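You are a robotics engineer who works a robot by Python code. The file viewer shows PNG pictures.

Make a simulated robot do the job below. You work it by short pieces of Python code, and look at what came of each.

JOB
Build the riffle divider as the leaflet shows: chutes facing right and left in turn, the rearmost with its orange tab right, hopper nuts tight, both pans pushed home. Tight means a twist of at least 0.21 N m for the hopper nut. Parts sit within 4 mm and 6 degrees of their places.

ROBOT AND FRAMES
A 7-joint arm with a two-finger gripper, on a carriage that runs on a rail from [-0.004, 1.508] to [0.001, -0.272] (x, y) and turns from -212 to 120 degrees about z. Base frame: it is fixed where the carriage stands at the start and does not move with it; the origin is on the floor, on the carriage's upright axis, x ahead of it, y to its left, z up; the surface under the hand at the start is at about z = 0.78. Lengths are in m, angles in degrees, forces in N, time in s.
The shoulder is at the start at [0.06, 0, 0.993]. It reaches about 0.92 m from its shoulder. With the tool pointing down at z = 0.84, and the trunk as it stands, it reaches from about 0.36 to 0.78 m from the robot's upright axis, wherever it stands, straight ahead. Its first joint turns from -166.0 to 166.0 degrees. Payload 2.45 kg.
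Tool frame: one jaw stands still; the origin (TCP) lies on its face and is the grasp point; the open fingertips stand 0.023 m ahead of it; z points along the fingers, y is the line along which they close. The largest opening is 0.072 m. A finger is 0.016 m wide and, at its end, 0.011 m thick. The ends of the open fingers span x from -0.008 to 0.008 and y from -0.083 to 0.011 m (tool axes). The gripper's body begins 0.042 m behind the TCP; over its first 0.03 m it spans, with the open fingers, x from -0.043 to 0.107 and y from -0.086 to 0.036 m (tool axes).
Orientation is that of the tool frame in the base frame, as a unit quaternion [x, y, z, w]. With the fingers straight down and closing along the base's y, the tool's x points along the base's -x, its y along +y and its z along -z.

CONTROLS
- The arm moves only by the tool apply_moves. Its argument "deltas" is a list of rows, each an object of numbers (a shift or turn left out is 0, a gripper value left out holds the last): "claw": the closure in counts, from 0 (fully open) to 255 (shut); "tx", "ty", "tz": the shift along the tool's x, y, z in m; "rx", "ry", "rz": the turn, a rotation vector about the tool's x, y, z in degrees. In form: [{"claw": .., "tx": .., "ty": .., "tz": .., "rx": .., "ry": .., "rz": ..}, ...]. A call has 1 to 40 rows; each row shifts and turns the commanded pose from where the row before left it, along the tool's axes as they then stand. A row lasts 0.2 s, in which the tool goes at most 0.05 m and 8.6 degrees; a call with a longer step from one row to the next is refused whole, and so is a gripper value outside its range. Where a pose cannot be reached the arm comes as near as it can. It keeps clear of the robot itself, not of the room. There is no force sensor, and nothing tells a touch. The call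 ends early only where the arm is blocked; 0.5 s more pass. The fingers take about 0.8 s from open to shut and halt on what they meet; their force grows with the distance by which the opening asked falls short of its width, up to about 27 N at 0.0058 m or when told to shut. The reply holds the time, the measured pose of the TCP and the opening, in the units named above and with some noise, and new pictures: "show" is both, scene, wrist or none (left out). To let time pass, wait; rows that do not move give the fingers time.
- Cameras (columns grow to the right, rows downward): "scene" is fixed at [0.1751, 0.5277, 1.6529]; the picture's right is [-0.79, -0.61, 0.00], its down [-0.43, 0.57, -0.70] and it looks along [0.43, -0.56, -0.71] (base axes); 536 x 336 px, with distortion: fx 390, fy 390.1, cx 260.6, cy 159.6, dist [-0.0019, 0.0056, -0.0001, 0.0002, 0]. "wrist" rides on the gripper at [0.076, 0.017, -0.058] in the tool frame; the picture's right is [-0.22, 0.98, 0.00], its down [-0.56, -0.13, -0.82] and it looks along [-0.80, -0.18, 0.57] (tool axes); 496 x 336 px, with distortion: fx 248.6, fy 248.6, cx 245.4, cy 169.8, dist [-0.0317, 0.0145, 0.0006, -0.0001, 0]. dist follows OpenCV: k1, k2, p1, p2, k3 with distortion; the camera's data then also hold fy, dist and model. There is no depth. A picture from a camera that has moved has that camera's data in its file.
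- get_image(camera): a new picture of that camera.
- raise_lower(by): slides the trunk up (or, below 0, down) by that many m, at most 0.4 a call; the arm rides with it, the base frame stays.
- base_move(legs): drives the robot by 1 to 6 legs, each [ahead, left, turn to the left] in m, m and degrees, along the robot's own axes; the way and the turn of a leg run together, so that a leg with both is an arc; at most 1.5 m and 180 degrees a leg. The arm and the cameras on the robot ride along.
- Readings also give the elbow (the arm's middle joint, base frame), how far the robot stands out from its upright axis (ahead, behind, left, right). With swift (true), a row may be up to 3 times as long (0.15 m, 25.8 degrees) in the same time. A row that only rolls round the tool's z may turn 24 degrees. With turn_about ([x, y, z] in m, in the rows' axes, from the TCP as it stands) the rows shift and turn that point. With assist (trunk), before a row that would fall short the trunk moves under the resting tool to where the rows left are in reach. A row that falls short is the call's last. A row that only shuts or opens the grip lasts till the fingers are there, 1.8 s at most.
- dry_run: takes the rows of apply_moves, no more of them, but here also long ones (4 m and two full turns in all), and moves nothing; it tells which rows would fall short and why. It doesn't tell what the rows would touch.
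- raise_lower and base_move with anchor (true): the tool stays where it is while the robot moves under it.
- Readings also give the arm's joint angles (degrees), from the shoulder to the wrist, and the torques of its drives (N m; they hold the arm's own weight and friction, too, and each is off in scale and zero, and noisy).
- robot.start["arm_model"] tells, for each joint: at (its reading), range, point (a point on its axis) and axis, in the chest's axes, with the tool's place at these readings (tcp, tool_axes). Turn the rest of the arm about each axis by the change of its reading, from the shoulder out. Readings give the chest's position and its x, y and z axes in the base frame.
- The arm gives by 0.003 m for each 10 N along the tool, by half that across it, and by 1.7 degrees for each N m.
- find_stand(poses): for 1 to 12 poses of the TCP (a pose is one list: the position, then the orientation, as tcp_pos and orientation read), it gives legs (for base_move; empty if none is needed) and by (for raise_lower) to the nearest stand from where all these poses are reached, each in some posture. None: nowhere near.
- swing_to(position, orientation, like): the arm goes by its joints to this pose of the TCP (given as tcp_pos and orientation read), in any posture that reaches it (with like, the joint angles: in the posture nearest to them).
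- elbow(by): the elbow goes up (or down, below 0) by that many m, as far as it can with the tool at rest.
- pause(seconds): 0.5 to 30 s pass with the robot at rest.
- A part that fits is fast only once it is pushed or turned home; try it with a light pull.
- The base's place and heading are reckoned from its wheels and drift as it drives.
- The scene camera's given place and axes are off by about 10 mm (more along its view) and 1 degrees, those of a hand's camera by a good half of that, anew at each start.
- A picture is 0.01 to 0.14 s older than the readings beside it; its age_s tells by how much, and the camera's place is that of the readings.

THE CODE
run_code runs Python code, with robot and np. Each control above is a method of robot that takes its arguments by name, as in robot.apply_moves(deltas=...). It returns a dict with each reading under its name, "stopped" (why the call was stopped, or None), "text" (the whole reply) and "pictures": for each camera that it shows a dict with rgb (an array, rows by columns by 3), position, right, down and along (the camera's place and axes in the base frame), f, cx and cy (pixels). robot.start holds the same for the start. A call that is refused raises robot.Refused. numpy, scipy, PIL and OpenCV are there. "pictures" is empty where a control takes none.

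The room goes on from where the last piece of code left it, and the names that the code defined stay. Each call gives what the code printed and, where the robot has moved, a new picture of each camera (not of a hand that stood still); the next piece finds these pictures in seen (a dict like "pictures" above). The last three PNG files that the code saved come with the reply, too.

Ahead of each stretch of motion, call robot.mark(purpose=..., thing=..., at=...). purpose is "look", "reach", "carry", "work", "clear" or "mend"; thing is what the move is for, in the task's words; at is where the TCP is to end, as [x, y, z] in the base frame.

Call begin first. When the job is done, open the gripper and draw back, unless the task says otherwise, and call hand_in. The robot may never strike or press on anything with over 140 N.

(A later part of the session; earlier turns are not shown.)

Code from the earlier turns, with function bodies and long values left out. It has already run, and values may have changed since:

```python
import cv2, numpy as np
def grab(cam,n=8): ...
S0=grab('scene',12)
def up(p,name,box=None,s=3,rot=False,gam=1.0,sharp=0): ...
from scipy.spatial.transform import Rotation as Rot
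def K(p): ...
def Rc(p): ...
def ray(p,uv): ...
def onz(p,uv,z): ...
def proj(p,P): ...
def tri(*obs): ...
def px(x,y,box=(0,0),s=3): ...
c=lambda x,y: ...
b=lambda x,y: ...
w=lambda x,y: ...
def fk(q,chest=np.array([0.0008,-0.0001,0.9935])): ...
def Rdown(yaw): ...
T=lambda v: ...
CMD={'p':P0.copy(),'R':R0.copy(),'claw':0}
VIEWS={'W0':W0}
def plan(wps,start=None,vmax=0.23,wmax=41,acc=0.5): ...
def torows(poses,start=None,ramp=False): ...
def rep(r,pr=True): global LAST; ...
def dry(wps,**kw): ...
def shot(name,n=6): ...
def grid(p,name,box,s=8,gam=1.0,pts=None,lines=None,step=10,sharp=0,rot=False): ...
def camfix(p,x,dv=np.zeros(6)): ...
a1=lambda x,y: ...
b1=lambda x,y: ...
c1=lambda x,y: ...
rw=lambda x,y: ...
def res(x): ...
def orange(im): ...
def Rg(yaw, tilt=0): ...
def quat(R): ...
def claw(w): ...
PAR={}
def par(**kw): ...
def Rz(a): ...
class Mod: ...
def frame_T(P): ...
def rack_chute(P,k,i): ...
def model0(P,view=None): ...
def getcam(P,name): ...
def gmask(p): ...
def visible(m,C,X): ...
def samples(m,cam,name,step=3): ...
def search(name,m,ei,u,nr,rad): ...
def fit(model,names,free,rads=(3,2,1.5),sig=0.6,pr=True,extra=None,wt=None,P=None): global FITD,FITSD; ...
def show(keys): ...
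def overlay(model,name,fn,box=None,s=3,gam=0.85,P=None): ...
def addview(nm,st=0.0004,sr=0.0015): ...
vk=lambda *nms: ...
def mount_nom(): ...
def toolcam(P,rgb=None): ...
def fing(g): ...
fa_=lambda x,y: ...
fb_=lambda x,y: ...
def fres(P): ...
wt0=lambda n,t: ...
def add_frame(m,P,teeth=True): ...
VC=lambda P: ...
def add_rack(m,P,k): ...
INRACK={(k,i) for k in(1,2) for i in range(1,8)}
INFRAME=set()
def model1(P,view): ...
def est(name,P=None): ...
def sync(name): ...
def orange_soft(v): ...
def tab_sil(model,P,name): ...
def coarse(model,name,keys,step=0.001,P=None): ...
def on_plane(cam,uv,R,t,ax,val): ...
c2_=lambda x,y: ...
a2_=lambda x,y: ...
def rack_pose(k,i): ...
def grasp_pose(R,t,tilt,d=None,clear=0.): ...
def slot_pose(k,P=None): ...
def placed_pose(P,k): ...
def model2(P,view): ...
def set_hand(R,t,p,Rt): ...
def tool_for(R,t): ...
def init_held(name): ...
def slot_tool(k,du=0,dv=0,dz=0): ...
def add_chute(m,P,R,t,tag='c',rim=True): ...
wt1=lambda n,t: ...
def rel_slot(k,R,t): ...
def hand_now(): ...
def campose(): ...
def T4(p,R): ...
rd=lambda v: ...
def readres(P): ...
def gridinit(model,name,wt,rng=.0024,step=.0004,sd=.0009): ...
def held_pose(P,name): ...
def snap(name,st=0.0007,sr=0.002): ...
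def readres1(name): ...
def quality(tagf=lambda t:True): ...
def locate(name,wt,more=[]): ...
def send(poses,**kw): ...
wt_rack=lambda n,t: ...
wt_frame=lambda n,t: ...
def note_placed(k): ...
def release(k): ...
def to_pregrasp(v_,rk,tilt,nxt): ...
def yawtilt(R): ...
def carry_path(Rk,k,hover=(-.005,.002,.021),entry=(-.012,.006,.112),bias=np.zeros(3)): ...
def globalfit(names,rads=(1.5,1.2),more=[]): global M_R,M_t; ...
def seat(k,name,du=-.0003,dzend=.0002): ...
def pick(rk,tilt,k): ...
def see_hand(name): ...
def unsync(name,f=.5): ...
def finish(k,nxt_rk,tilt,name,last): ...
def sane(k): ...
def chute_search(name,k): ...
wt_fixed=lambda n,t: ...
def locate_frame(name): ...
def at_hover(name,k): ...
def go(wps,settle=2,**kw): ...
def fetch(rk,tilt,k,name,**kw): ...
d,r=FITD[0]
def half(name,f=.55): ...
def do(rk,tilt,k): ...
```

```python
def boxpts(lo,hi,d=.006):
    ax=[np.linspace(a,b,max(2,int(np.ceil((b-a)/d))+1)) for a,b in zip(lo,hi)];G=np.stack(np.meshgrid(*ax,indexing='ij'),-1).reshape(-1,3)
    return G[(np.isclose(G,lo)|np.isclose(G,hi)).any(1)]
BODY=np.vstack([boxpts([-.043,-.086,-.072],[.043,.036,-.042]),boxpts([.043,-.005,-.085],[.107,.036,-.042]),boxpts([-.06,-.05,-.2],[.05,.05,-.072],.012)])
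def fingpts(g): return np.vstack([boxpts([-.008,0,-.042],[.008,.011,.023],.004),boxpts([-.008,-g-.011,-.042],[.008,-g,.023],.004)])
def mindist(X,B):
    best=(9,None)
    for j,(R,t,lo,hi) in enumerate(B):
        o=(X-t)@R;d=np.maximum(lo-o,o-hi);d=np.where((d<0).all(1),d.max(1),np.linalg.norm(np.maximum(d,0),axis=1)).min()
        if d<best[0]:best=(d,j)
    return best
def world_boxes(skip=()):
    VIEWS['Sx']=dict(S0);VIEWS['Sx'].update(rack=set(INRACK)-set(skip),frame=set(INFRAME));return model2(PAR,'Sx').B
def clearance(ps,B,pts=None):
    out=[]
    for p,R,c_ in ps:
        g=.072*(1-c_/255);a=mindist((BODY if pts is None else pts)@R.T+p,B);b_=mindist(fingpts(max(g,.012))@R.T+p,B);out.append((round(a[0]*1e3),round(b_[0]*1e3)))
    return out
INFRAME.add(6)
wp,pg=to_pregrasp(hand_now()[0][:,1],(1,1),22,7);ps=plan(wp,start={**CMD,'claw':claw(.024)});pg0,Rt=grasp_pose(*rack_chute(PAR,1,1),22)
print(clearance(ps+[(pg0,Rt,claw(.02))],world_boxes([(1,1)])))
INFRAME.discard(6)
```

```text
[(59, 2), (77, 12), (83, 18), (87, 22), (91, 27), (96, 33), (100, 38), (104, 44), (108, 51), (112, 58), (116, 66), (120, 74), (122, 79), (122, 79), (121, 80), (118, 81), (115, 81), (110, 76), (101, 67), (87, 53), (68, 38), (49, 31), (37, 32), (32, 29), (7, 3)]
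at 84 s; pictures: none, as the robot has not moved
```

```python
finish(6,(1,1),22,'A7','C6');overlay(model2,'A7','b.png',(0,0,496,200),2);do((1,1),22,7)
```

```text
t 84.6 tcp [ 0.678  -0.093   0.9894] err mm [-0.5  0.2  1.5] rot err [-0.06  0.06 -0.08] grip 0.0236 stopped None
   q [-3.9, 49.4, -23.3, 79.0, 9.9, 59.9, 125.0] tau [-0.63, -27.55, -2.94, -6.45, 0.24, -0.01, -0.06]
every row is in reach
t 89.9 tcp [0.7338 0.0521 0.94  ] err mm [-0.4  1.5 -1. ] rot err [-0.34 -0.01  0.26] grip 0.0236 stopped None
   q [1.2, 52.9, 10.9, 80.6, -31.8, 31.1, 15.9] tau [-0.6, -28.86, 0.92, -6.92, -0.12, -0.32, -0.04]
  locate A7 n 378 med 0.15 in 0.87 dv [-1.2 -0.2  0.3  0.   0.2 -1.2] sd [0.2 0.1 0.2 0.8 1.1 0.7]
A7 seen-cmd mm [ 0.   0.5 -1.8] deg [-0.28 -0.    0.22] | seen-read [ 0.4 -1.  -0.7] [ 0.06  0.01 -0.04]
t 91.5 tcp [0.7321 0.048  0.9159] err mm [-2.   0.1  0.9] rot err [ 0.13  0.1  -0.35] grip 0.0121 stopped None
   q [1.3, 55.1, 10.1, 80.9, -31.3, 28.1, 17.3] tau [-1.01, -29.27, 0.75, -6.3, -0.08, -0.39, -0.02]
18 every row is in reach
t 95.2 tcp [ 0.6693 -0.1899  1.008 ] err mm [ 1.1  0.5 -1.9] rot err [ 0.19 -0.13 -0.26] grip 0.0121 stopped None
   q [37.5, 45.8, 27.6, 86.8, -24.2, 37.5, -31.0] tau [-0.7, -26.47, 3.17, -7.26, 0.04, -0.36, -0.11]
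  in hand n 169 med 0.09 in 0.96 [ 0.4  0.1  0.5  0.9  1.6 -0.1]
  locate B7 n 204 med 0.24 in 0.84 -> n 549 med 0.27 in 0.82 dv [-0.2  0.8  0.2  0.4 -0.6  0.8] sd [0.2 0.2 0.2 0.9 0.9 0.9]
  placed {3: [-1.0, 0.6, -0.1], 4: [-0.3, 1.5, 0.8], 5: [-0.3, -0.2, 2.9], 6: [0.7, 0.2, -3.2]}
B7 seen-cmd mm [-0.5 -0.1 -2.1] deg [ 0.13 -0.09 -0.18] | seen-read [-1.6 -0.6 -0.2] [-0.06  0.04  0.08]
slot 7 tab off (u,v,z) mm [-6.1  2.1 20.4] far lug [-5.8  2.1 20.7] rot [ 0.16 -0.02 -0.18]
t 96.5 tcp [ 0.673  -0.1903  0.9879] err mm [-1.   1.   0.8] rot err [ 0.22 -0.02 -0.26] grip 0.0121 stopped None
   q [36.7, 48.0, 26.8, 86.3, -24.3, 35.6, -30.3] tau [-0.43, -27.55, 3.19, -6.64, 0.06, -0.33, -0.11]
  in hand n 164 med 0.14 in 0.93 [ 0.7  0.   0.4  0.2  2.9 -0.8]
  locate C7 n 194 med 0.25 in 0.86 -> n 837 med 0.28 in 0.86 dv [-0.1 -0.7 -0.9 -1.   0.7 -1.1] sd [0.1 0.1 0.2 0.8 0.9 1. ]
  placed {3: [-0.9, 0.6, 0.3], 4: [-0.9, 1.3, -3.3], 5: [-0.4, 0.4, 3.0], 6: [0.8, 0.7, 0.8]}
C7 seen-cmd mm [-1.1  0.5  0.6] deg [ 0.15  0.05 -0.22] | seen-read [-0.1 -0.5 -0.3] [-0.07  0.07  0.04]
slot 7 tab off (u,v,z) mm [-0.8  0.7  0.1] far lug [-0.3  0.7  0.3] rot [ 0.11  0.09 -0.26]
seated
at 97 s; pictures: scene, wrist, b.png, a.png
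```

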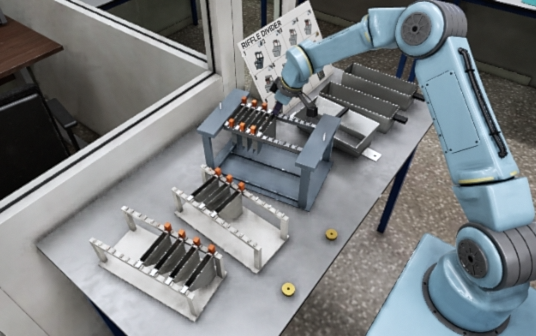

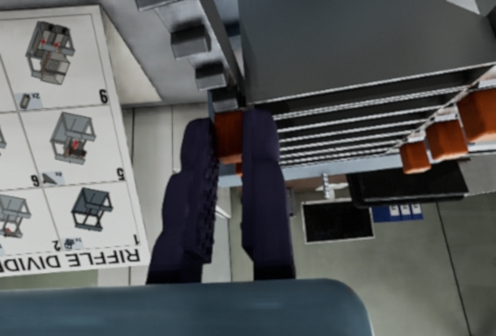

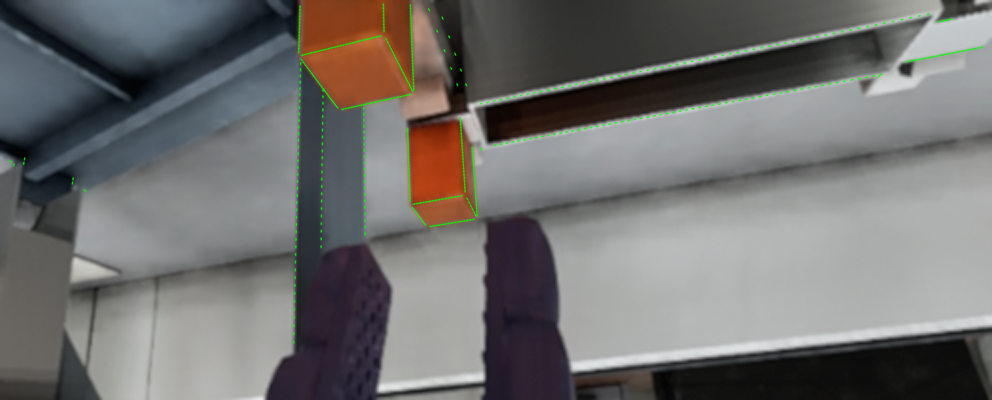

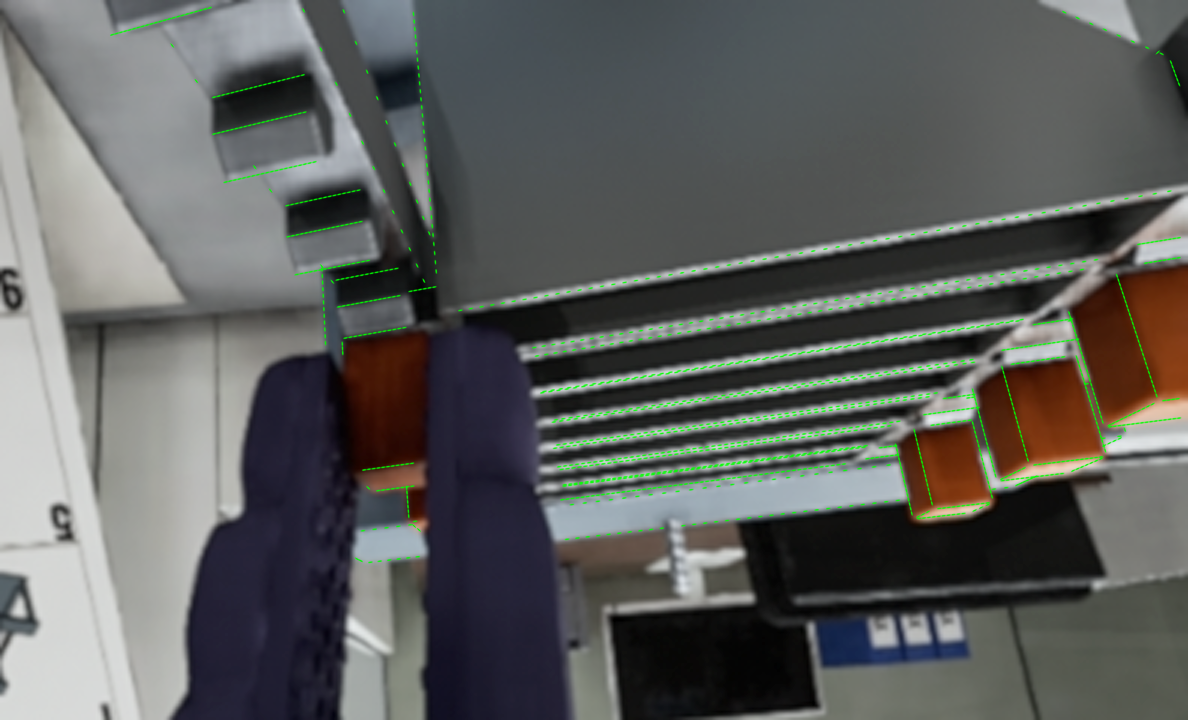

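```python
finish(7,(1,4),-5,'A8','C7');do((1,4),-5,8)
```

```text
t 97.1 tcp [ 0.673  -0.1903  0.988 ] err mm [0.1 0.5 0.4] rot err [ 0.07 -0.07 -0.04] grip 0.0239 stopped None
   q [36.7, 48.0, 26.8, 86.2, -24.3, 35.6, -30.3] tau [-0.28, -26.39, 3.35, -6.83, 0.02, -0.38, -0.14]
every row is in reach
t 99.8 tcp [0.618  0.0517 0.9431] err mm [-1.  -0.7  1.6] rot err [-0.26 -0.18  0.34] grip 0.0239 stopped None
   q [3.8, 48.0, 14.3, 89.2, -28.9, 57.9, 0.6] tau [-0.65, -27.05, 1.42, -5.67, 0.0, 0.08, -0.04]
  locate A8 n 505 med 0.12 in 0.95 dv [-0.5 -0.   0.5 -0.7 -0.4 -1.4] sd [0.1 0.2 0.2 0.8 1.1 0.7]
A8 seen-cmd mm [-1.6 -2.1  0.8] deg [-0.22 -0.09  0.34] | seen-read [-0.6 -1.4 -0.9] [ 0.04  0.09 -0.  ]
t 101.4 tcp [0.6198 0.0508 0.9149] err mm [ 0.8  1.1 -0.6] rot err [ 0.08  0.27 -0.02] grip 0.0121 stopped None
   q [3.7, 50.9, 13.8, 88.6, -28.3, 55.3, 1.7] tau [-0.43, -27.15, 1.5, -5.96, 0.07, 0.07, 0.0]
32 every row is in reach
t 108.1 tcp [ 0.641  -0.1013  1.0087] err mm [ 1.9  1.9 -1.6] rot err [ 0.06 -0.07  0.09] grip 0.0121 stopped None
   q [-3.2, 43.3, -22.2, 87.1, 7.5, 57.8, 125.0] tau [-0.36, -25.94, -2.67, -6.88, 0.26, -0.04, -0.03]
  in hand n 158 med 0.13 in 0.89 [-1.2 -0.1 -0.3 -2.1  0.5  1. ]
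  locate B8 n 369 med 0.26 in 0.78 -> n 544 med 0.18 in 0.84 dv [ 0.2  0.2 -0.2 -0.8 -0.9 -0.3] sd [0.1 0.2 0.1 0.8 0.9 0.7]
  placed {4: [-0.8, 1.4, -2.0], 5: [-0.3, 0.4, 2.9], 6: [0.4, 0.2, 2.4], 7: [-0.8, 0.1, -5.9]}
B8 seen-cmd mm [ 0.8  1.9 -1.6] deg [ 0.13 -0.07  0.09] | seen-read [-1.1 -0.  -0. ] [ 0.07 -0.    0.  ]
slot 8 tab off (u,v,z) mm [-3.6 -0.2 20.1] far lug [-3.3 -0.2 19.7] rot [ 0.23 -0.12  0.15]
t 109.4 tcp [ 0.6447 -0.1011  0.9878] err mm [ 1.4 -0.8 -0.5] rot err [ 0.06 -0.08  0.14] grip 0.0121 stopped None
   q [-3.0, 45.3, -21.8, 87.1, 9.1, 55.5, 125.3] tau [-1.02, -25.75, -3.1, -6.78, 0.26, -0.08, 0.01]
  in hand n 134 med 0.10 in 0.96 [-0.9 -0.1 -0.5  0.5  0.6  0. ]
  locate C8 n 431 med 0.28 in 0.78 -> n 682 med 0.19 in 0.86 dv [-0.3  0.9 -0.2  0.  -1.8 -1.7] sd [0.1 0.2 0.2 0.8 0.8 0.7]
  placed {4: [-0.8, 1.4, -2.0], 5: [-0.1, -0.2, 0.3], 6: [0.6, 0.2, 0.9], 7: [0.1, -0.1, -0.6]}
C8 seen-cmd mm [ 0.4  0.5 -0. ] deg [ 0.12 -0.05  0.14] | seen-read [-1.   1.3  0.5] [0.06 0.03 0.  ]
slot 8 tab off (u,v,z) mm [ 0.1  0.5 -0.5] far lug [ 0.3  0.5 -0.5] rot [-0.04 -0.08  0.08]
seated
at 109 s; pictures: scene, wrist, a.png
```

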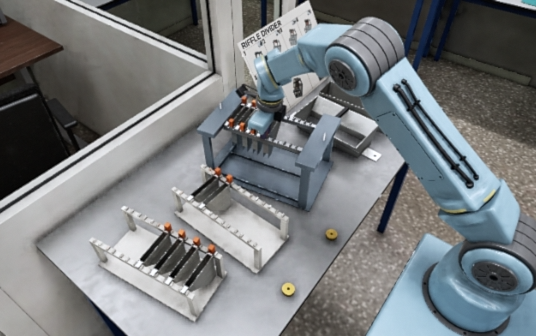

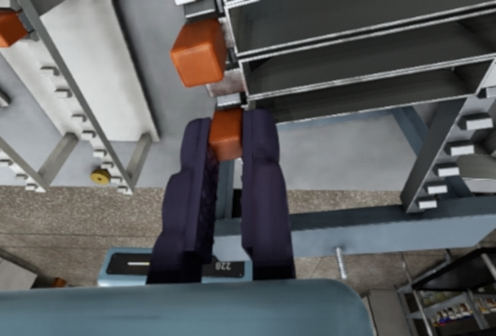

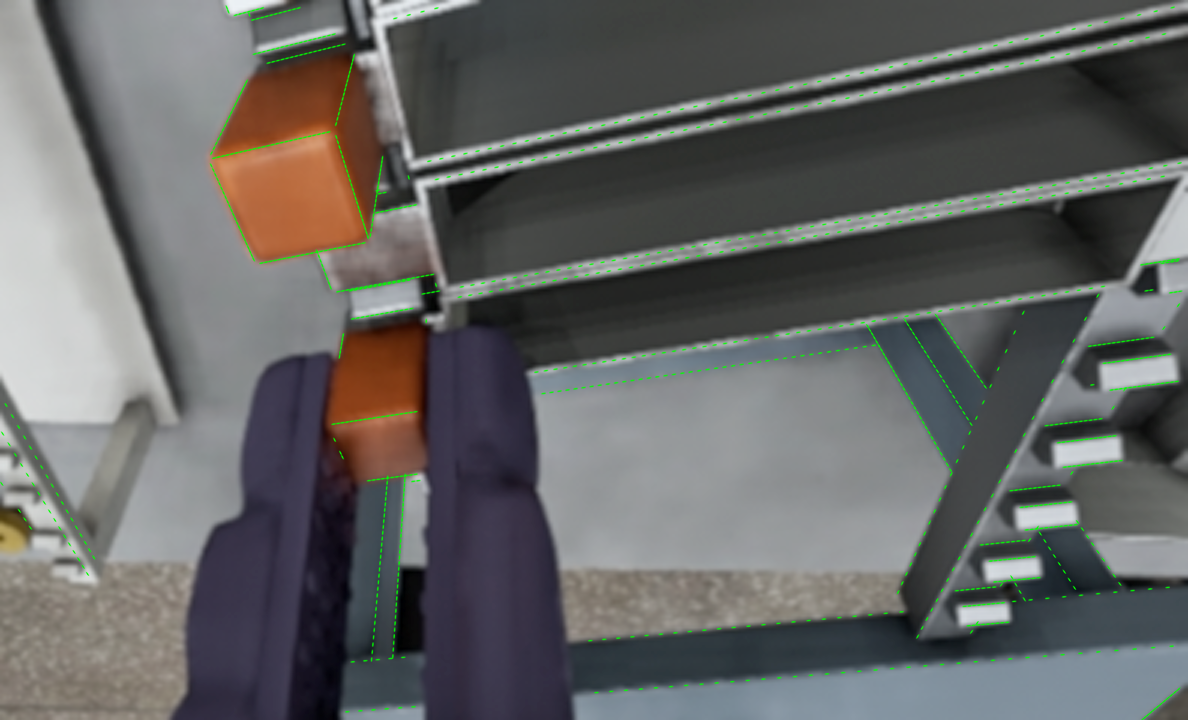

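```python
def do(rk,tilt,k):
    d,r=FITD[0];assert np.median(np.abs(r))<.25 and len(r)>150
    fetch(rk,tilt,k,'B%d'%k,hover=(-.006,.0028,.023));assert sane(k);half('B%d'%k)
    ok=seat(k,'C%d'%k,du=-.0001,dzend=-.0002);overlay(model2,'C%d'%k,'a.png',(100,0,496,240),3);return ok
pg0,Rt=grasp_pose(*rack_chute(PAR,1,2),4);print(clearance([(pg0,Rt,claw(.02))],world_boxes([(1,2)])))
finish(8,(1,2),4,'A9','C8');do((1,2),4,9)
```

```text
[(22, 4)]
t 110.0 tcp [ 0.6447 -0.1012  0.9878] err mm [ 1.  -1.4 -0.5] rot err [-0.05  0.09 -0.47] grip 0.0241 stopped None
   q [-3.2, 45.3, -22.0, 87.1, 9.2, 55.5, 125.7] tau [-0.94, -26.1, -2.73, -6.2, 0.2, 0.05, -0.06]
every row is in reach
t 115.3 tcp [0.6997 0.0499 0.9412] err mm [ 0.4 -1.2 -0.2] rot err [-0.19  0.1  -0.13] grip 0.0241 stopped None
   q [3.2, 54.7, 14.6, 74.0, -31.9, 57.7, 1.2] tau [-0.71, -28.96, 1.31, -7.03, -0.05, -0.03, 0.02]
  locate A9 n 393 med 0.13 in 0.88 dv [ 0.3  0.   0.6 -0.4 -0.6  0.2] sd [0.1 0.1 0.2 0.7 1.1 0.6]
A9 seen-cmd mm [ 0.5 -1.1 -0.3] deg [-0.14  0.05 -0.13] | seen-read [ 0.1  0.1 -0.1] [ 0.05 -0.05  0.  ]
t 116.9 tcp [0.6991 0.0508 0.9141] err mm [-0.1  2.4 -1.3] rot err [-0.19  0.22 -0.25] grip 0.0121 stopped None
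   q [3.8, 57.0, 15.7, 74.6, -33.4, 55.0, 3.5] tau [-0.64, -29.26, 1.66, -6.46, -0.04, 0.0, -0.03]
18 every row is in reach
t 120.7 tcp [ 0.641  -0.1948  1.0118] err mm [-0.6  0.4  0.5] rot err [-0.07  0.07 -0.27] grip 0.0121 stopped None
   q [29.9, 46.1, 18.8, 79.5, -31.4, 62.6, -37.2] tau [-1.06, -27.07, 2.15, -7.63, 0.02, -0.11, 0.0]
  in hand n 201 med 0.12 in 0.88 [0.2 0.  1.2 0.7 0.7 0.7]
  locate B9 n 286 med 0.27 in 0.78 -> n 837 med 0.26 in 0.82 dv [-0.6 -0.6 -0.  -0.5 -0.1 -0.6] sd [0.1 0.2 0.2 0.9 0.8 0.7]
  placed {5: [-0.2, -0.2, 2.4], 6: [0.9, 0.4, 2.6], 7: [-0.4, -0.1, -3.9], 8: [0.7, 0.8, 1.7]}
B9 seen-cmd mm [-0.2  0.6  0.1] deg [-0.07  0.09 -0.25] | seen-read [ 0.4  0.2 -0.5] [0.   0.01 0.03]
slot 9 tab off (u,v,z) mm [-5.9  3.4 24.3] far lug [-5.6  3.4 24.3] rot [-0.01  0.14 -0.21]
t 122.0 tcp [ 0.647  -0.1962  0.9885] err mm [-0.8  0.6  1.7] rot err [-0.15  0.11 -0.24] grip 0.0121 stopped None
   q [29.4, 48.7, 18.3, 78.8, -31.3, 60.3, -36.2] tau [-0.42, -27.25, 1.7, -6.53, 0.02, -0.08, -0.02]
  in hand n 185 med 0.08 in 0.97 [0.1 0.  1.3 0.5 0.  0.6]
  locate C9 n 259 med 0.34 in 0.71 -> n 1029 med 0.24 in 0.82 dv [-0.5 -0.5 -0.8 -1.2 -0.6 -1.1] sd [0.1 0.2 0.2 0.9 0.8 0.8]
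  placed {5: [-0.1, -0.2, 2.8], 6: [1.0, 0.6, 3.6], 7: [-0.2, 0.2, -2.5], 8: [0.8, 1.1, -0.1]}
C9 seen-cmd mm [-0.2  0.5  0.4] deg [-0.09  0.19 -0.2 ] | seen-read [ 0.5 -0.1 -1.3] [0.06 0.08 0.04]
slot 9 tab off (u,v,z) mm [-0.3  0.6  0.3] far lug [0.  0.6 0.1] rot [-0.07  0.17 -0.2 ]
seated
at 122 s; pictures: scene, wrist, a.png
```

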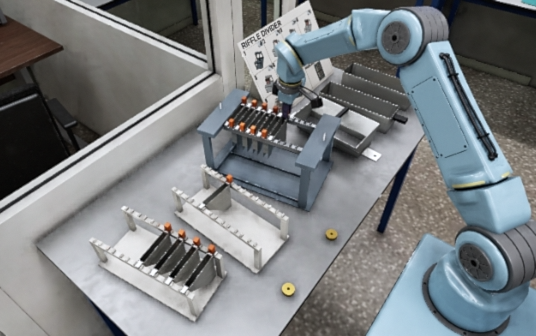

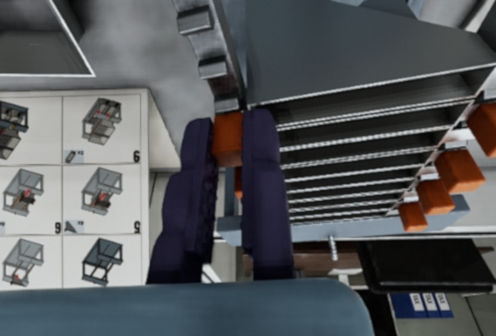

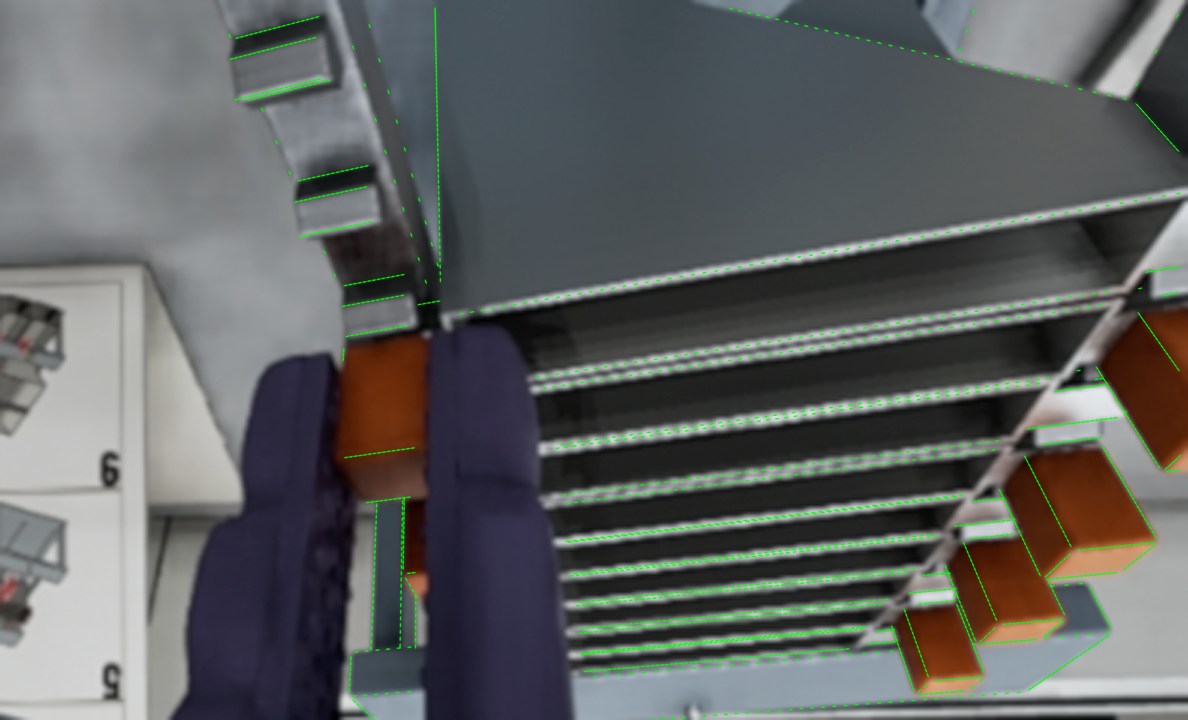

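```python
finish(9,(2,7),-5,'A10','C9');do((2,7),-5,10)
```

```text
t 122.8 tcp [ 0.6481 -0.1962  0.9863] err mm [ 0.6  0.1 -0.9] rot err [-0.07  0.03 -0.04] grip 0.024 stopped None
   q [29.4, 48.7, 18.3, 78.8, -31.3, 60.1, -36.2] tau [-0.4, -27.4, 2.11, -6.92, -0.02, -0.1, -0.05]
every row is in reach
t 126.2 tcp [0.5469 0.2388 0.9427] err mm [-3.2  0.1  1.2] rot err [ 0.28 -0.03  0.06] grip 0.024 stopped None
   q [-13.4, 46.7, 18.9, 93.6, -31.0, 55.0, 15.3] tau [-1.02, -24.96, 1.96, -5.22, 0.13, 0.05, 0.02]
  locate A10 n 554 med 0.12 in 0.93 dv [-0.7 -0.8  1.   0.7  0.3 -1.8] sd [0.1 0.2 0.2 0.7 1.  0.5]
A10 seen-cmd mm [-2.3 -0.5  0.5] deg [ 0.18 -0.05  0.05] | seen-read [ 0.9 -0.6 -0.7] [-0.1  -0.02 -0.01]
t 127.8 tcp [0.5505 0.2361 0.9162] err mm [-0.   0.1  0.7] rot err [ 0.29 -0.03  0.17] grip 0.012 stopped None
   q [-13.6, 49.5, 18.0, 93.4, -30.9, 51.9, 16.3] tau [-0.61, -26.64, 2.02, -5.6, 0.02, 0.13, -0.04]
33 every row is in reach
t 134.6 tcp [ 0.6071 -0.1113  1.0096] err mm [ 1.1 -0.2 -1.7] rot err [-0.19  0.02  0.19] grip 0.012 stopped None
   q [-2.1, 39.4, -21.4, 94.7, 8.1, 52.9, 124.4] tau [-0.38, -24.87, -2.36, -6.67, 0.14, 0.05, -0.08]
  in hand n 163 med 0.13 in 0.93 [-0.5  0.   0.5 -2.3  1.4  0.8]
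  locate B10 n 274 med 0.28 in 0.77 -> n 459 med 0.18 in 0.87 dv [ 0.1  1.6 -0.6  1.3 -0.5 -1.4] sd [0.2 0.2 0.2 0.9 1.1 0.9]
  placed {6: [0.7, 0.6, 0.8], 7: [-0.8, 0.2, -4.6], 8: [0.2, 0.3, 1.0], 9: [-0.6, -0.4, -2.9]}
B10 seen-cmd mm [ 0.8  0.3 -2.3] deg [-0.09 -0.08  0.15] | seen-read [-0.4  0.5 -0.6] [ 0.1  -0.1  -0.04]
slot 10 tab off (u,v,z) mm [-4.7 -2.7 21.1] far lug [-4.3 -2.7 21.1] rot [ 0.03 -0.14  0.2 ]
t 135.8 tcp [ 0.6109 -0.108   0.9884] err mm [ 0.2 -0.8  0.7] rot err [-0.05 -0.03  0.24] grip 0.012 stopped None
   q [-2.1, 41.6, -20.8, 94.9, 10.0, 50.2, 124.7] tau [-0.58, -25.13, -2.41, -6.54, 0.17, 0.12, -0.07]
  in hand n 139 med 0.11 in 0.94 [-0.2 -0.1  0.2 -2.2  1.1 -0. ]
  locate C10 n 276 med 0.29 in 0.74 -> n 505 med 0.18 in 0.92 dv [ 1.1  0.3 -0.8  1.8 -1.  -0.4] sd [0.1 0.2 0.2 1.  1.  0.8]
  placed {6: [0.7, 0.6, 0.8], 7: [-0.9, -0.3, -4.0], 8: [0.1, 0.2, -0.5], 9: [-0.4, -0.6, 0.2]}
C10 seen-cmd mm [-0.2 -0.1 -0. ] deg [-0.   -0.17  0.28] | seen-read [-0.4  0.7 -0.8] [ 0.04 -0.14  0.04]
slot 10 tab off (u,v,z) mm [-0.6  0.1 -0.5] far lug [-0.2  0.1 -0.5] rot [-0.04 -0.15  0.24]
seated
at 136 s; pictures: scene, wrist, a.png
```

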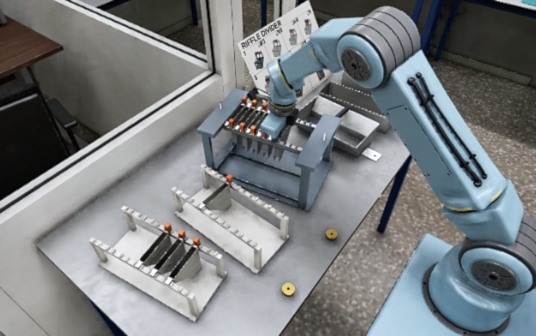

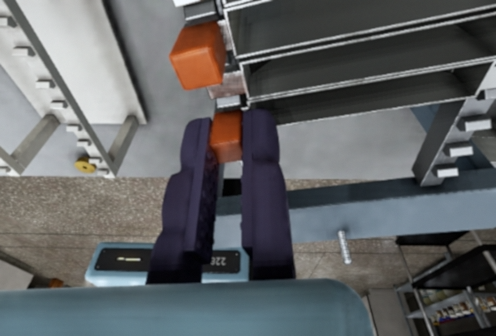

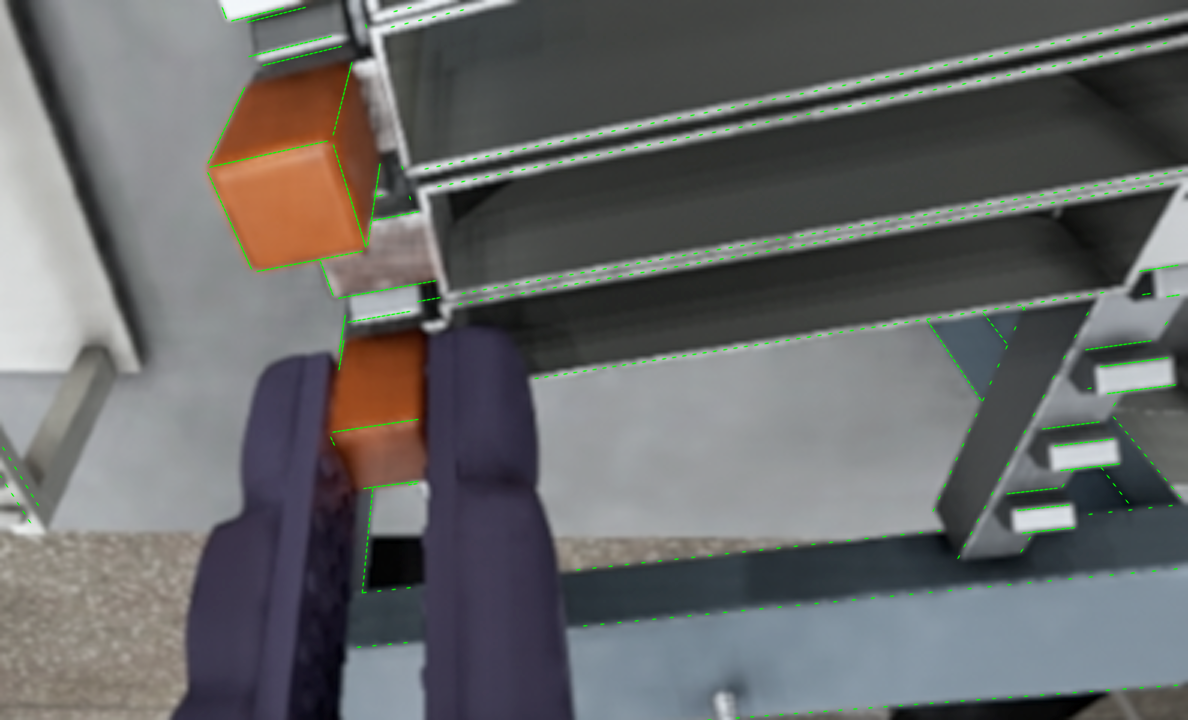

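```python
finish(10,(1,3),0,'A11','C10');do((1,3),0,11)
```

```text
t 136.4 tcp [ 0.6109 -0.108   0.9884] err mm [ 0.4 -0.7  0.8] rot err [-0.04  0.14 -0.04] grip 0.024 stopped None
   q [-2.1, 41.6, -20.8, 94.8, 10.0, 50.3, 124.7] tau [-1.24, -24.96, -2.55, -6.16, 0.24, -0.03, -0.02]
every row is in reach
t 141.8 tcp [0.6616 0.0529 0.9429] err mm [2.6 1.1 1.7] rot err [ 0.12  0.46 -0.24] grip 0.024 stopped None
   q [5.1, 51.6, 17.5, 81.5, -33.3, 58.4, 3.2] tau [-0.17, -28.01, 1.76, -6.18, 0.01, -0.06, 0.02]
  locate A11 n 371 med 0.13 in 0.94 dv [ 0.4 -0.4  0.1 -0.8 -0.1  1.7] sd [0.1 0.2 0.2 0.8 1.2 0.7]
A11 seen-cmd mm [2.  1.  1.3] deg [ 0.12  0.35 -0.29] | seen-read [-0.7 -0.1 -0.4] [-0.   -0.11 -0.05]
t 143.3 tcp [0.6587 0.0481 0.9154] err mm [-0.2 -1.   0.2] rot err [-0.34  0.12 -0.01] grip 0.012 stopped None
   q [5.1, 53.7, 16.7, 82.6, -33.2, 54.4, 4.7] tau [-0.83, -27.76, 2.02, -5.94, 0.05, 0.1, -0.05]
18 every row is in reach
t 147.0 tcp [ 0.6112 -0.2029  1.0103] err mm [ 1.3 -0.9 -0.8] rot err [-0.11 -0.01 -0.05] grip 0.012 stopped None
   q [32.0, 44.2, 19.7, 84.0, -34.3, 64.1, -36.9] tau [-0.19, -26.99, 1.92, -6.64, -0.01, -0.09, 0.02]
  in hand n 218 med 0.16 in 0.89 [ 0.1 -0.1  0.2  2.3 -1.2 -0.6]
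  locate B11 n 273 med 0.32 in 0.68 -> n 1040 med 0.26 in 0.83 dv [ 0.7  0.8 -0.3  0.5 -0.5  0.4] sd [0.1 0.2 0.2 0.9 0.8 0.7]
  placed {7: [-0.7, -0.4, -4.2], 8: [0.8, 0.7, 2.0], 9: [-0.4, -0.1, -3.1], 10: [0.0, 0.8, -0.6]}
B11 seen-cmd mm [ 0.6 -0.2 -1.5] deg [-0.11 -0.02  0.  ] | seen-read [-0.7  0.7 -0.7] [ 0.01 -0.01  0.05]
slot 11 tab off (u,v,z) mm [-5.4  2.3 21.7] far lug [-5.3  2.3 21.7] rot [ 0.03 -0.06 -0.03]
t 148.3 tcp [ 0.6153 -0.2036  0.9884] err mm [-0.9 -0.3  0.7] rot err [ 0.04 -0.16  0.04] grip 0.012 stopped None
   q [31.5, 46.4, 19.2, 83.7, -34.1, 61.6, -35.8] tau [0.62, -26.06, 1.05, -6.15, -0.3, 0.42, -0.07]
  in hand n 211 med 0.12 in 0.98 [-0.  -0.1  0.3  2.4 -1.6 -0.6]
  locate C11 n 239 med 0.42 in 0.67 -> n 1180 med 0.27 in 0.83 dv [-0.2 -0.2 -0.1 -0.2  0.6  1.1] sd [0.1 0.2 0.2 0.9 0.8 0.7]
  placed {7: [-0.6, -0.4, -4.1], 8: [0.8, 0.7, 2.5], 9: [-0.5, 0.2, -3.4], 10: [0.5, 1.0, 6.3]}
C11 seen-cmd mm [-0.3  0.3  0.1] deg [ 0.07 -0.19 -0.01] | seen-read [ 0.6  0.6 -0.6] [ 0.03 -0.03 -0.05]
slot 11 tab off (u,v,z) mm [-0.4  0.4 -0. ] far lug [-0.4  0.4  0.1] rot [ 0.03 -0.23 -0.01]
seated
at 148 s; pictures: scene, wrist, a.png
```

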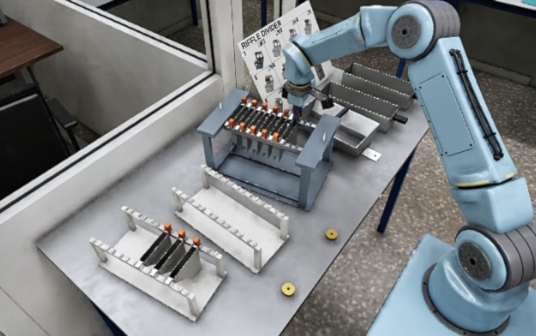

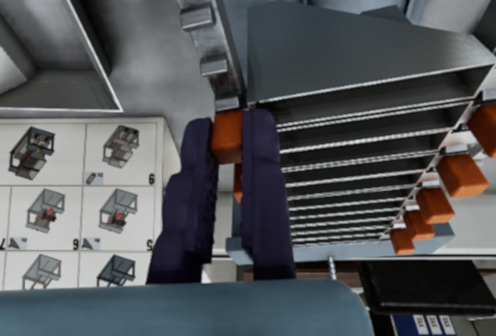

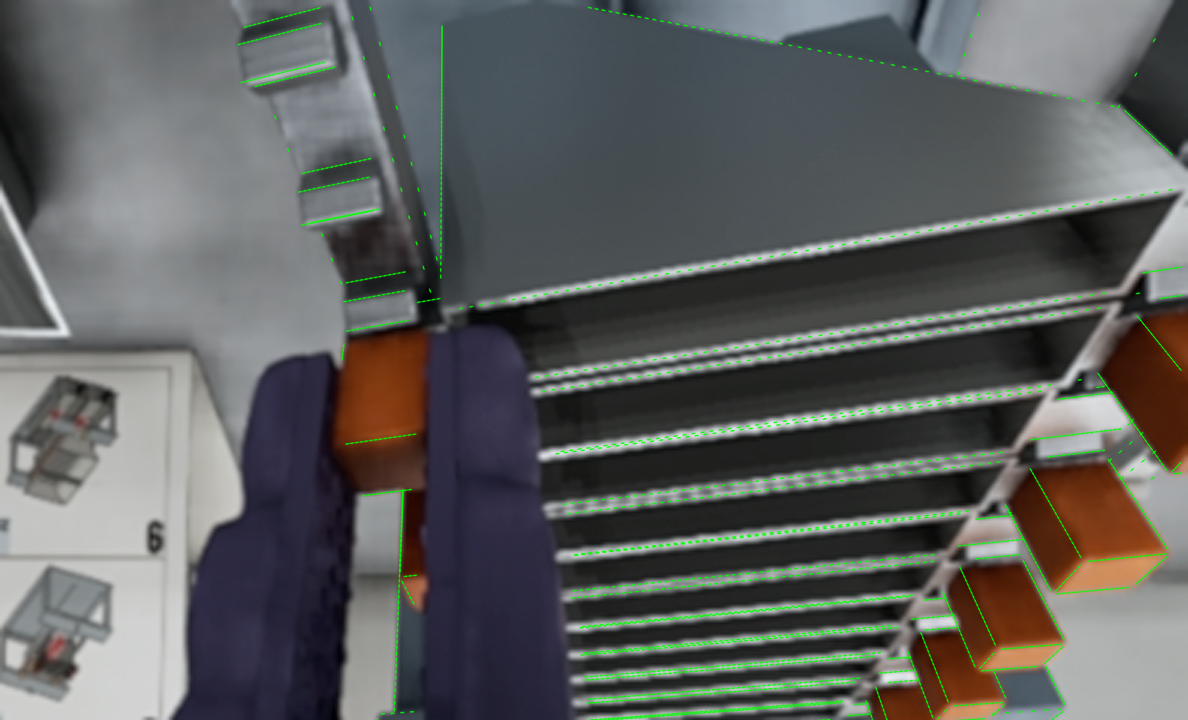

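```python
finish(11,(2,6),-5,'A12','C11');do((2,6),-5,12)
```

```text
t 148.9 tcp [ 0.6149 -0.2033  0.9887] err mm [-1.  -0.3  0.9] rot err [-0.03  0.03 -0.08] grip 0.0241 stopped None
   q [31.6, 46.4, 19.2, 83.8, -34.1, 61.6, -35.8] tau [-0.74, -26.38, 2.04, -6.96, -0.1, 0.05, -0.06]
every row is in reach
t 152.2 tcp [0.5916 0.2445 0.9426] err mm [ 0.1 -0.8  1.1] rot err [-0.18  0.04  0.08] grip 0.0241 stopped None
   q [-13.0, 51.6, 19.4, 82.4, -34.1, 63.2, 10.7] tau [-0.29, -27.86, 2.13, -6.04, 0.02, 0.09, -0.03]
  locate A12 n 432 med 0.11 in 0.93 dv [ 1.5 -0.1  0.4  0.2 -1.7  0.3] sd [0.1 0.2 0.2 1.1 1.1 0.5]
A12 seen-cmd mm [ 0.2 -0.8  1. ] deg [-0.11  0.11 -0.03] | seen-read [ 0.1 -0.1 -0.2] [ 0.07  0.06 -0.11]
t 153.7 tcp [0.5919 0.2415 0.915 ] err mm [-0.  -1.1 -0.5] rot err [-0.18  0.04  0.08] grip 0.0121 stopped None
   q [-13.2, 54.0, 18.7, 82.9, -33.8, 59.8, 12.1] tau [-0.09, -28.19, 2.64, -5.65, 0.08, 0.12, -0.09]
33 every row is in reach
t 160.6 tcp [ 0.5727 -0.1197  1.0096] err mm [-0.  -1.6 -1.7] rot err [ 0.04  0.16 -0.04] grip 0.0121 stopped None
   q [-0.4, 35.4, -20.2, 102.0, 8.4, 48.5, 123.9] tau [-0.68, -23.35, -2.31, -6.72, 0.09, 0.07, 0.02]
  in hand n 172 med 0.13 in 0.88 [ 0.1  0.   0.8 -0.1 -2.3  0.4]
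  locate B12 n 222 med 0.35 in 0.73 -> n 385 med 0.20 in 0.86 dv [-0.9  0.8 -0.4  1.6  0.4  0.2] sd [0.2 0.2 0.2 0.9 1.1 0.9]
  placed {8: [0.1, 0.8, 1.4], 9: [-0.3, 0.2, -3.5], 10: [0.3, 0.6, 6.1], 11: [-0.5, -0.9, -0.3]}
B12 seen-cmd mm [-1.5 -1.1 -1.7] deg [ 0.02  0.08 -0.06] | seen-read [-1.5  0.5 -0. ] [-0.02 -0.09 -0.02]
slot 12 tab off (u,v,z) mm [-7.9 -3.6 22. ] far lug [-7.9 -3.6 22. ] rot [ 0.04  0.21 -0.03]
t 161.8 tcp [ 0.578 -0.114  0.988] err mm [-0.   0.1  0.6] rot err [0.02 0.18 0.1 ] grip 0.0121 stopped None
   q [-0.3, 38.0, -19.4, 101.9, 10.5, 45.8, 124.2] tau [-0.28, -23.11, -2.44, -5.23, 0.12, 0.09, -0.02]
  in hand n 146 med 0.10 in 0.93 [ 0.3  0.   0.5  0.8 -0.9  0.1]
  locate C12 n 191 med 0.38 in 0.72 -> n 437 med 0.20 in 0.91 dv [ 0.2  1.7 -0.1  2.7 -1.2 -0.3] sd [0.1 0.2 0.2 1.  1.1 1. ]
  placed {8: [0.1, 0.8, 1.4], 9: [-0.6, 0.2, -1.6], 10: [-0.0, 0.3, 4.6], 11: [-0.9, -1.0, -0.7]}
C12 seen-cmd mm [-1.  -0.6 -0.3] deg [0.02 0.08 0.03] | seen-read [-1.  -0.7 -1. ] [-0.   -0.1  -0.07]
slot 12 tab off (u,v,z) mm [-1.4 -0.3 -0.8] far lug [-1.3 -0.3 -0.7] rot [-0.01 -0.    0.01]
seated
at 162 s; pictures: scene, wrist, a.png
```

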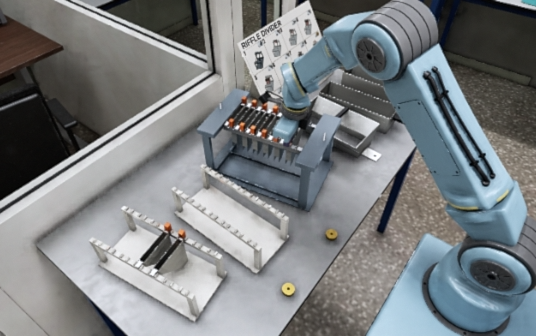

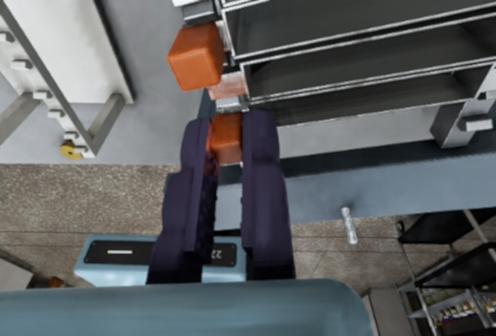

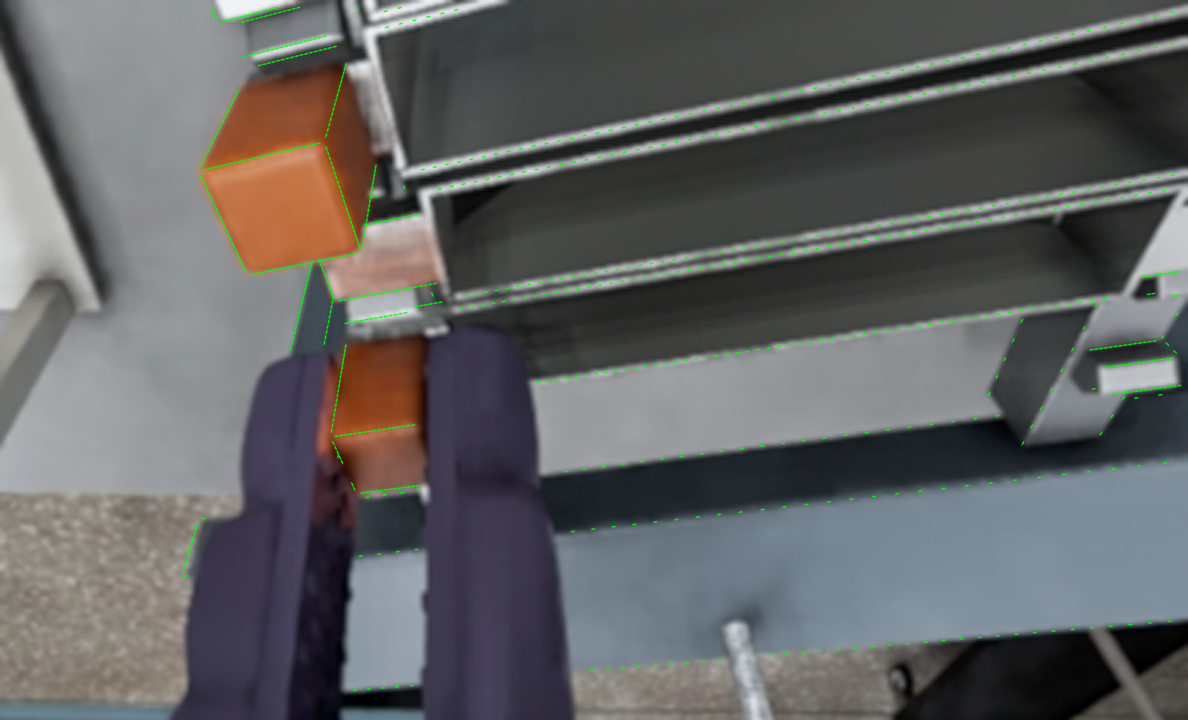

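```python
finish(12,(2,4),0,'A13','C12')
d,r=FITD[0];assert np.median(np.abs(r))<.25 and len(r)>150
fetch((2,4),0,13,'B13',hover=(-.006,.0028,.023),entry=(-.009,.006,.112));assert sane(13);half('B13')
seat(13,'C13',du=.0006,dzend=-.0002);overlay(model2,'C13','a.png',(100,0,496,240),3)
```

```text
t 162.4 tcp [ 0.577  -0.1149  0.9864] err mm [ 0.  -0.2 -0.6] rot err [0.   0.1  0.07] grip 0.0239 stopped None
   q [-0.3, 38.0, -19.4, 101.9, 10.6, 45.7, 124.1] tau [-0.97, -22.67, -2.49, -6.13, 0.16, 0.06, 0.02]
every row is in reach
t 168.1 tcp [0.6745 0.2601 0.9386] err mm [ 2.1  2.  -2.6] rot err [-0.12  0.11  0.06] grip 0.0239 stopped None
   q [-14.6, 60.9, 18.7, 61.2, -38.6, 71.5, 4.6] tau [0.06, -30.87, 1.98, -6.7, -0.03, 0.01, 0.0]
  locate A13 n 233 med 0.12 in 0.96 dv [ 0.4 -0.1  0.2 -0.7 -0.1  1.5] sd [0.2 0.2 0.2 1.1 1.2 0.8]
A13 seen-cmd mm [ 2.2  1.6 -2.6] deg [-0.1   0.08  0.1 ] | seen-read [ 0.  -0.5 -0. ] [ 0.02 -0.03  0.03]
t 169.6 tcp [0.6714 0.2533 0.9169] err mm [-1.4 -2.1  1.7] rot err [-0.11 -0.12  0.06] grip 0.0119 stopped None
   q [-13.2, 61.9, 20.1, 63.9, -39.6, 67.4, 7.2] tau [-0.27, -30.43, 2.17, -6.51, -0.03, -0.02, -0.05]
23 every row is in reach
t 174.5 tcp [ 0.5753 -0.2115  1.0131] err mm [-1.4 -2.5  2. ] rot err [-0.1  -0.13 -0.28] grip 0.0119 stopped None
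   q [34.0, 40.1, 18.1, 91.4, -31.0, 59.3, -37.9] tau [-0.51, -24.92, 1.71, -7.12, -0.01, -0.06, -0.06]
  in hand n 167 med 0.17 in 0.83 [ 0.7  0.1 -0.6  0.2 -1.2 -0.7]
  locate B13 n 239 med 0.28 in 0.75 -> n 1090 med 0.26 in 0.83 dv [ 0.2  0.1 -0.6  0.  -0.2  0.6] sd [0.1 0.2 0.1 0.9 0.6 0.7]
  placed {9: [-0.5, 0.2, -2.6], 10: [0.6, 0.9, 7.9], 11: [-0.6, -0.9, 0.1], 12: [-0.6, 0.4, 0.6]}
B13 seen-cmd mm [-1.2 -2.4  1.4] deg [-0.1  -0.15 -0.22] | seen-read [ 0.2  0.1 -0.7] [ 0.   -0.02  0.06]
slot 13 tab off (u,v,z) mm [-7.   0.8 23.8] far lug [-6.5  0.8 23.6] rot [-0.12 -0.19 -0.26]
t 175.8 tcp [ 0.5822 -0.2113  0.9897] err mm [-0.8 -0.7  1.3] rot err [ 0.04 -0.18  0.26] grip 0.0119 stopped None
   q [33.3, 42.7, 17.6, 91.0, -31.0, 56.9, -36.9] tau [-0.65, -25.73, 1.67, -6.38, -0.07, -0.21, 0.05]
  in hand n 146 med 0.15 in 0.98 [ 1.2 -0.  -1.1 -1.   2.1 -1.3]
  locate C13 n 214 med 0.31 in 0.79 -> n 1255 med 0.25 in 0.89 dv [ 0.7  0.6  1.  -0.8  0.4  1.4] sd [0.1 0.2 0.1 0.8 0.6 0.7]
  placed {9: [-0.6, 0.2, -2.2], 10: [0.6, 0.8, 6.3], 11: [-0.3, -0.6, 0.6], 12: [-0.5, 0.5, 2.0]}
C13 seen-cmd mm [-1.  -0.   0.8] deg [ 0.03 -0.16  0.3 ] | seen-read [-0.1  0.7 -0.5] [-0.01  0.02  0.04]
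slot 13 tab off (u,v,z) mm [0.2 0.1 0.1] far lug [-0.3  0.1 -0.1] rot [-0.08  0.02  0.27]
seated
at 176 s; pictures: scene, wrist, a.png
```

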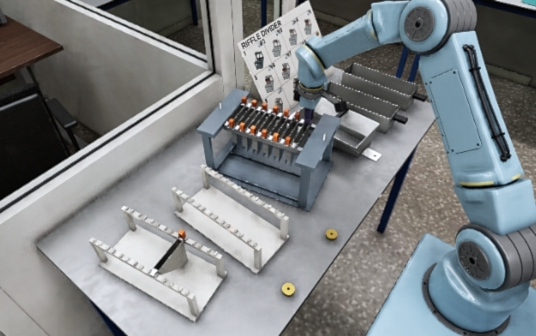

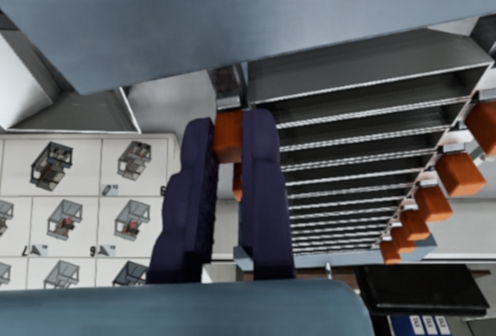

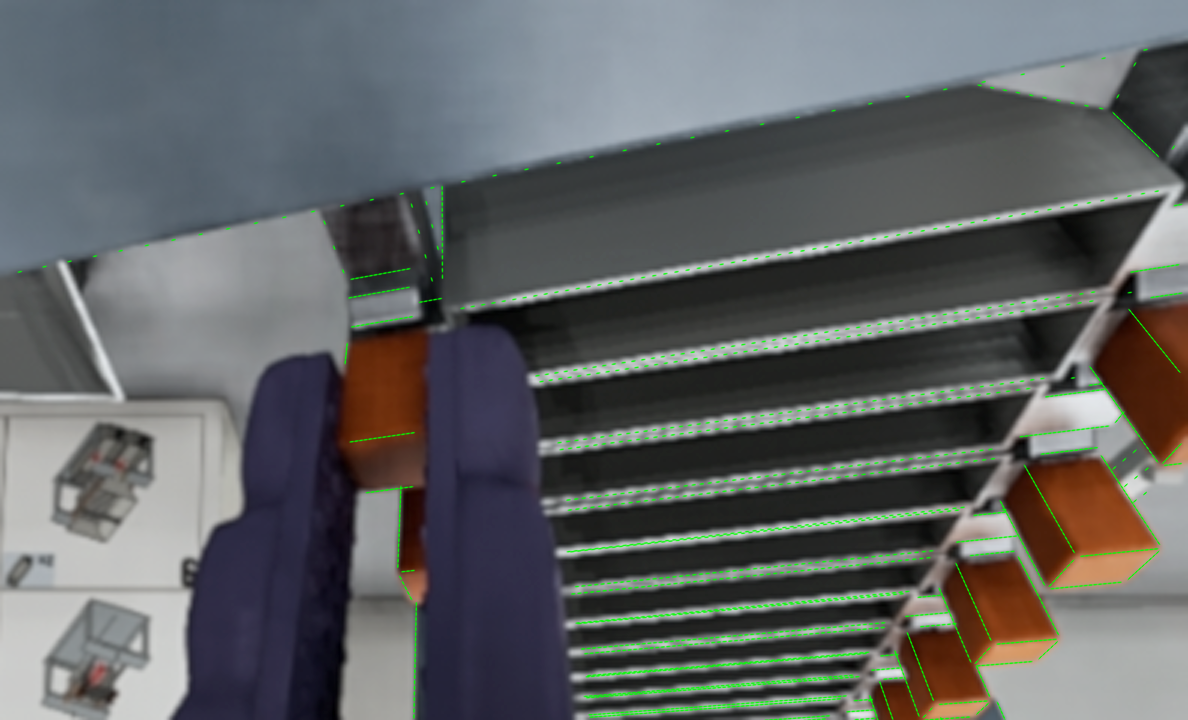

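```python
finish(13,(2,5),-12,'A14','C13');half('A14',.7)
d,r=FITD[0];assert np.median(np.abs(r))<.25 and len(r)>150
_gp=grasp_pose
def grasp_pose(R,t,tilt,d=None,clear=0.): return _gp(R,t,tilt,.0135,clear)
Rk=pick((2,5),-12,14)
H0=.110-PAR['lift0']+PAR['zb']-PAR['zr'];print('bottom at beam level for dz',H0)
wp=carry_path(Rk,14,entry=(-.0004,.004,.118))[:-2]
wp[-1]['v']=.12;wp+=[dict(p=slot_tool(14,-.0004,.004,H0+.009)[0],v=.04)]
ps=plan(wp);ps+=[ps[-1]]*2;r=robot.dry_run(deltas=torows(ps));print(len(ps),r['text']);assert 'every row' in r['text']
robot.mark(purpose='carry',thing='chute 14',at=slot_tool(14)[0].tolist())
send(ps);at_hover('B14',14);overlay(model2,'B14','a.png')
```

```text
t 176.4 tcp [ 0.5822 -0.2112  0.9898] err mm [ 0.1 -0.6  0.6] rot err [ 0.01 -0.02 -0.04] grip 0.024 stopped None
   q [33.3, 42.7, 17.7, 91.0, -31.0, 56.9, -36.9] tau [-0.64, -25.41, 1.25, -6.25, -0.07, -0.1, -0.01]
every row is in reach
t 179.9 tcp [0.6362 0.252  0.9412] err mm [ 0.5 -0.3 -0.3] rot err [ 0.01 -0.03 -0.12] grip 0.024 stopped None
   q [-15.1, 60.5, 17.0, 62.0, -36.3, 83.9, -2.7] tau [-0.23, -31.06, 1.79, -6.87, 0.11, 0.21, 0.01]
  locate A14 n 220 med 0.11 in 0.95 dv [ 0.1 -0.   0.   0.9  0.6  0.6] sd [0.2 0.2 0.2 1.2 1.3 0.6]
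A14 seen-cmd mm [1.  0.3 0.5] deg [ 0.04 -0.1  -0.12] | seen-read [0.5 0.6 0.9] [ 0.02 -0.07  0.  ]
t 181.4 tcp [0.636  0.2495 0.9146] err mm [-0.1 -0.1 -1.6] rot err [ 0.01 -0.03 -0.12] grip 0.012 stopped None
   q [-14.0, 62.9, 18.8, 62.4, -37.7, 81.3, -0.8] tau [-0.74, -30.64, 2.25, -6.26, 0.16, 0.25, 0.02]
bottom at beam level for dz 0.09149621482292691
32 every row is in reach
t 188.2 tcp [ 0.5426 -0.1245  1.0904] err mm [0.1 1.3 0.8] rot err [ 0.12  0.25 -0.21] grip 0.012 stopped None
   q [-2.0, 24.0, -24.3, 106.9, 10.2, 50.3, 119.4] tau [-0.95, -19.1, -2.28, -6.74, 0.37, -0.13, 0.03]
  in hand n 220 med 0.15 in 0.92 [-1.   0.   0.5 -1.6 -0.5  1.3]
  locate B14 n 179 med 0.28 in 0.74 -> n 240 med 0.23 in 0.86 dv [ 0.2  0.2 -0.7  1.7  0.4  2.5] sd [0.3 0.3 0.3 1.1 1.2 0.9]
  placed {10: [-0.6, 0.6, 4.1], 11: [-0.4, -0.6, -0.3], 12: [-0.7, 0.3, 0.5], 13: [0.2, -0.2, 2.0]}
B14 seen-cmd mm [-0.2  1.  -0.2] deg [ 0.06  0.2  -0.08] | seen-read [-0.4 -0.2 -1. ] [-0.06 -0.05  0.13]
slot 14 tab off (u,v,z) mm [  0.6  -2.9 100.8] far lug [  0.6  -2.9 100.4] rot [ 0.19  0.21 -0.  ]
at 188 s; pictures: scene, wrist, a.png
```

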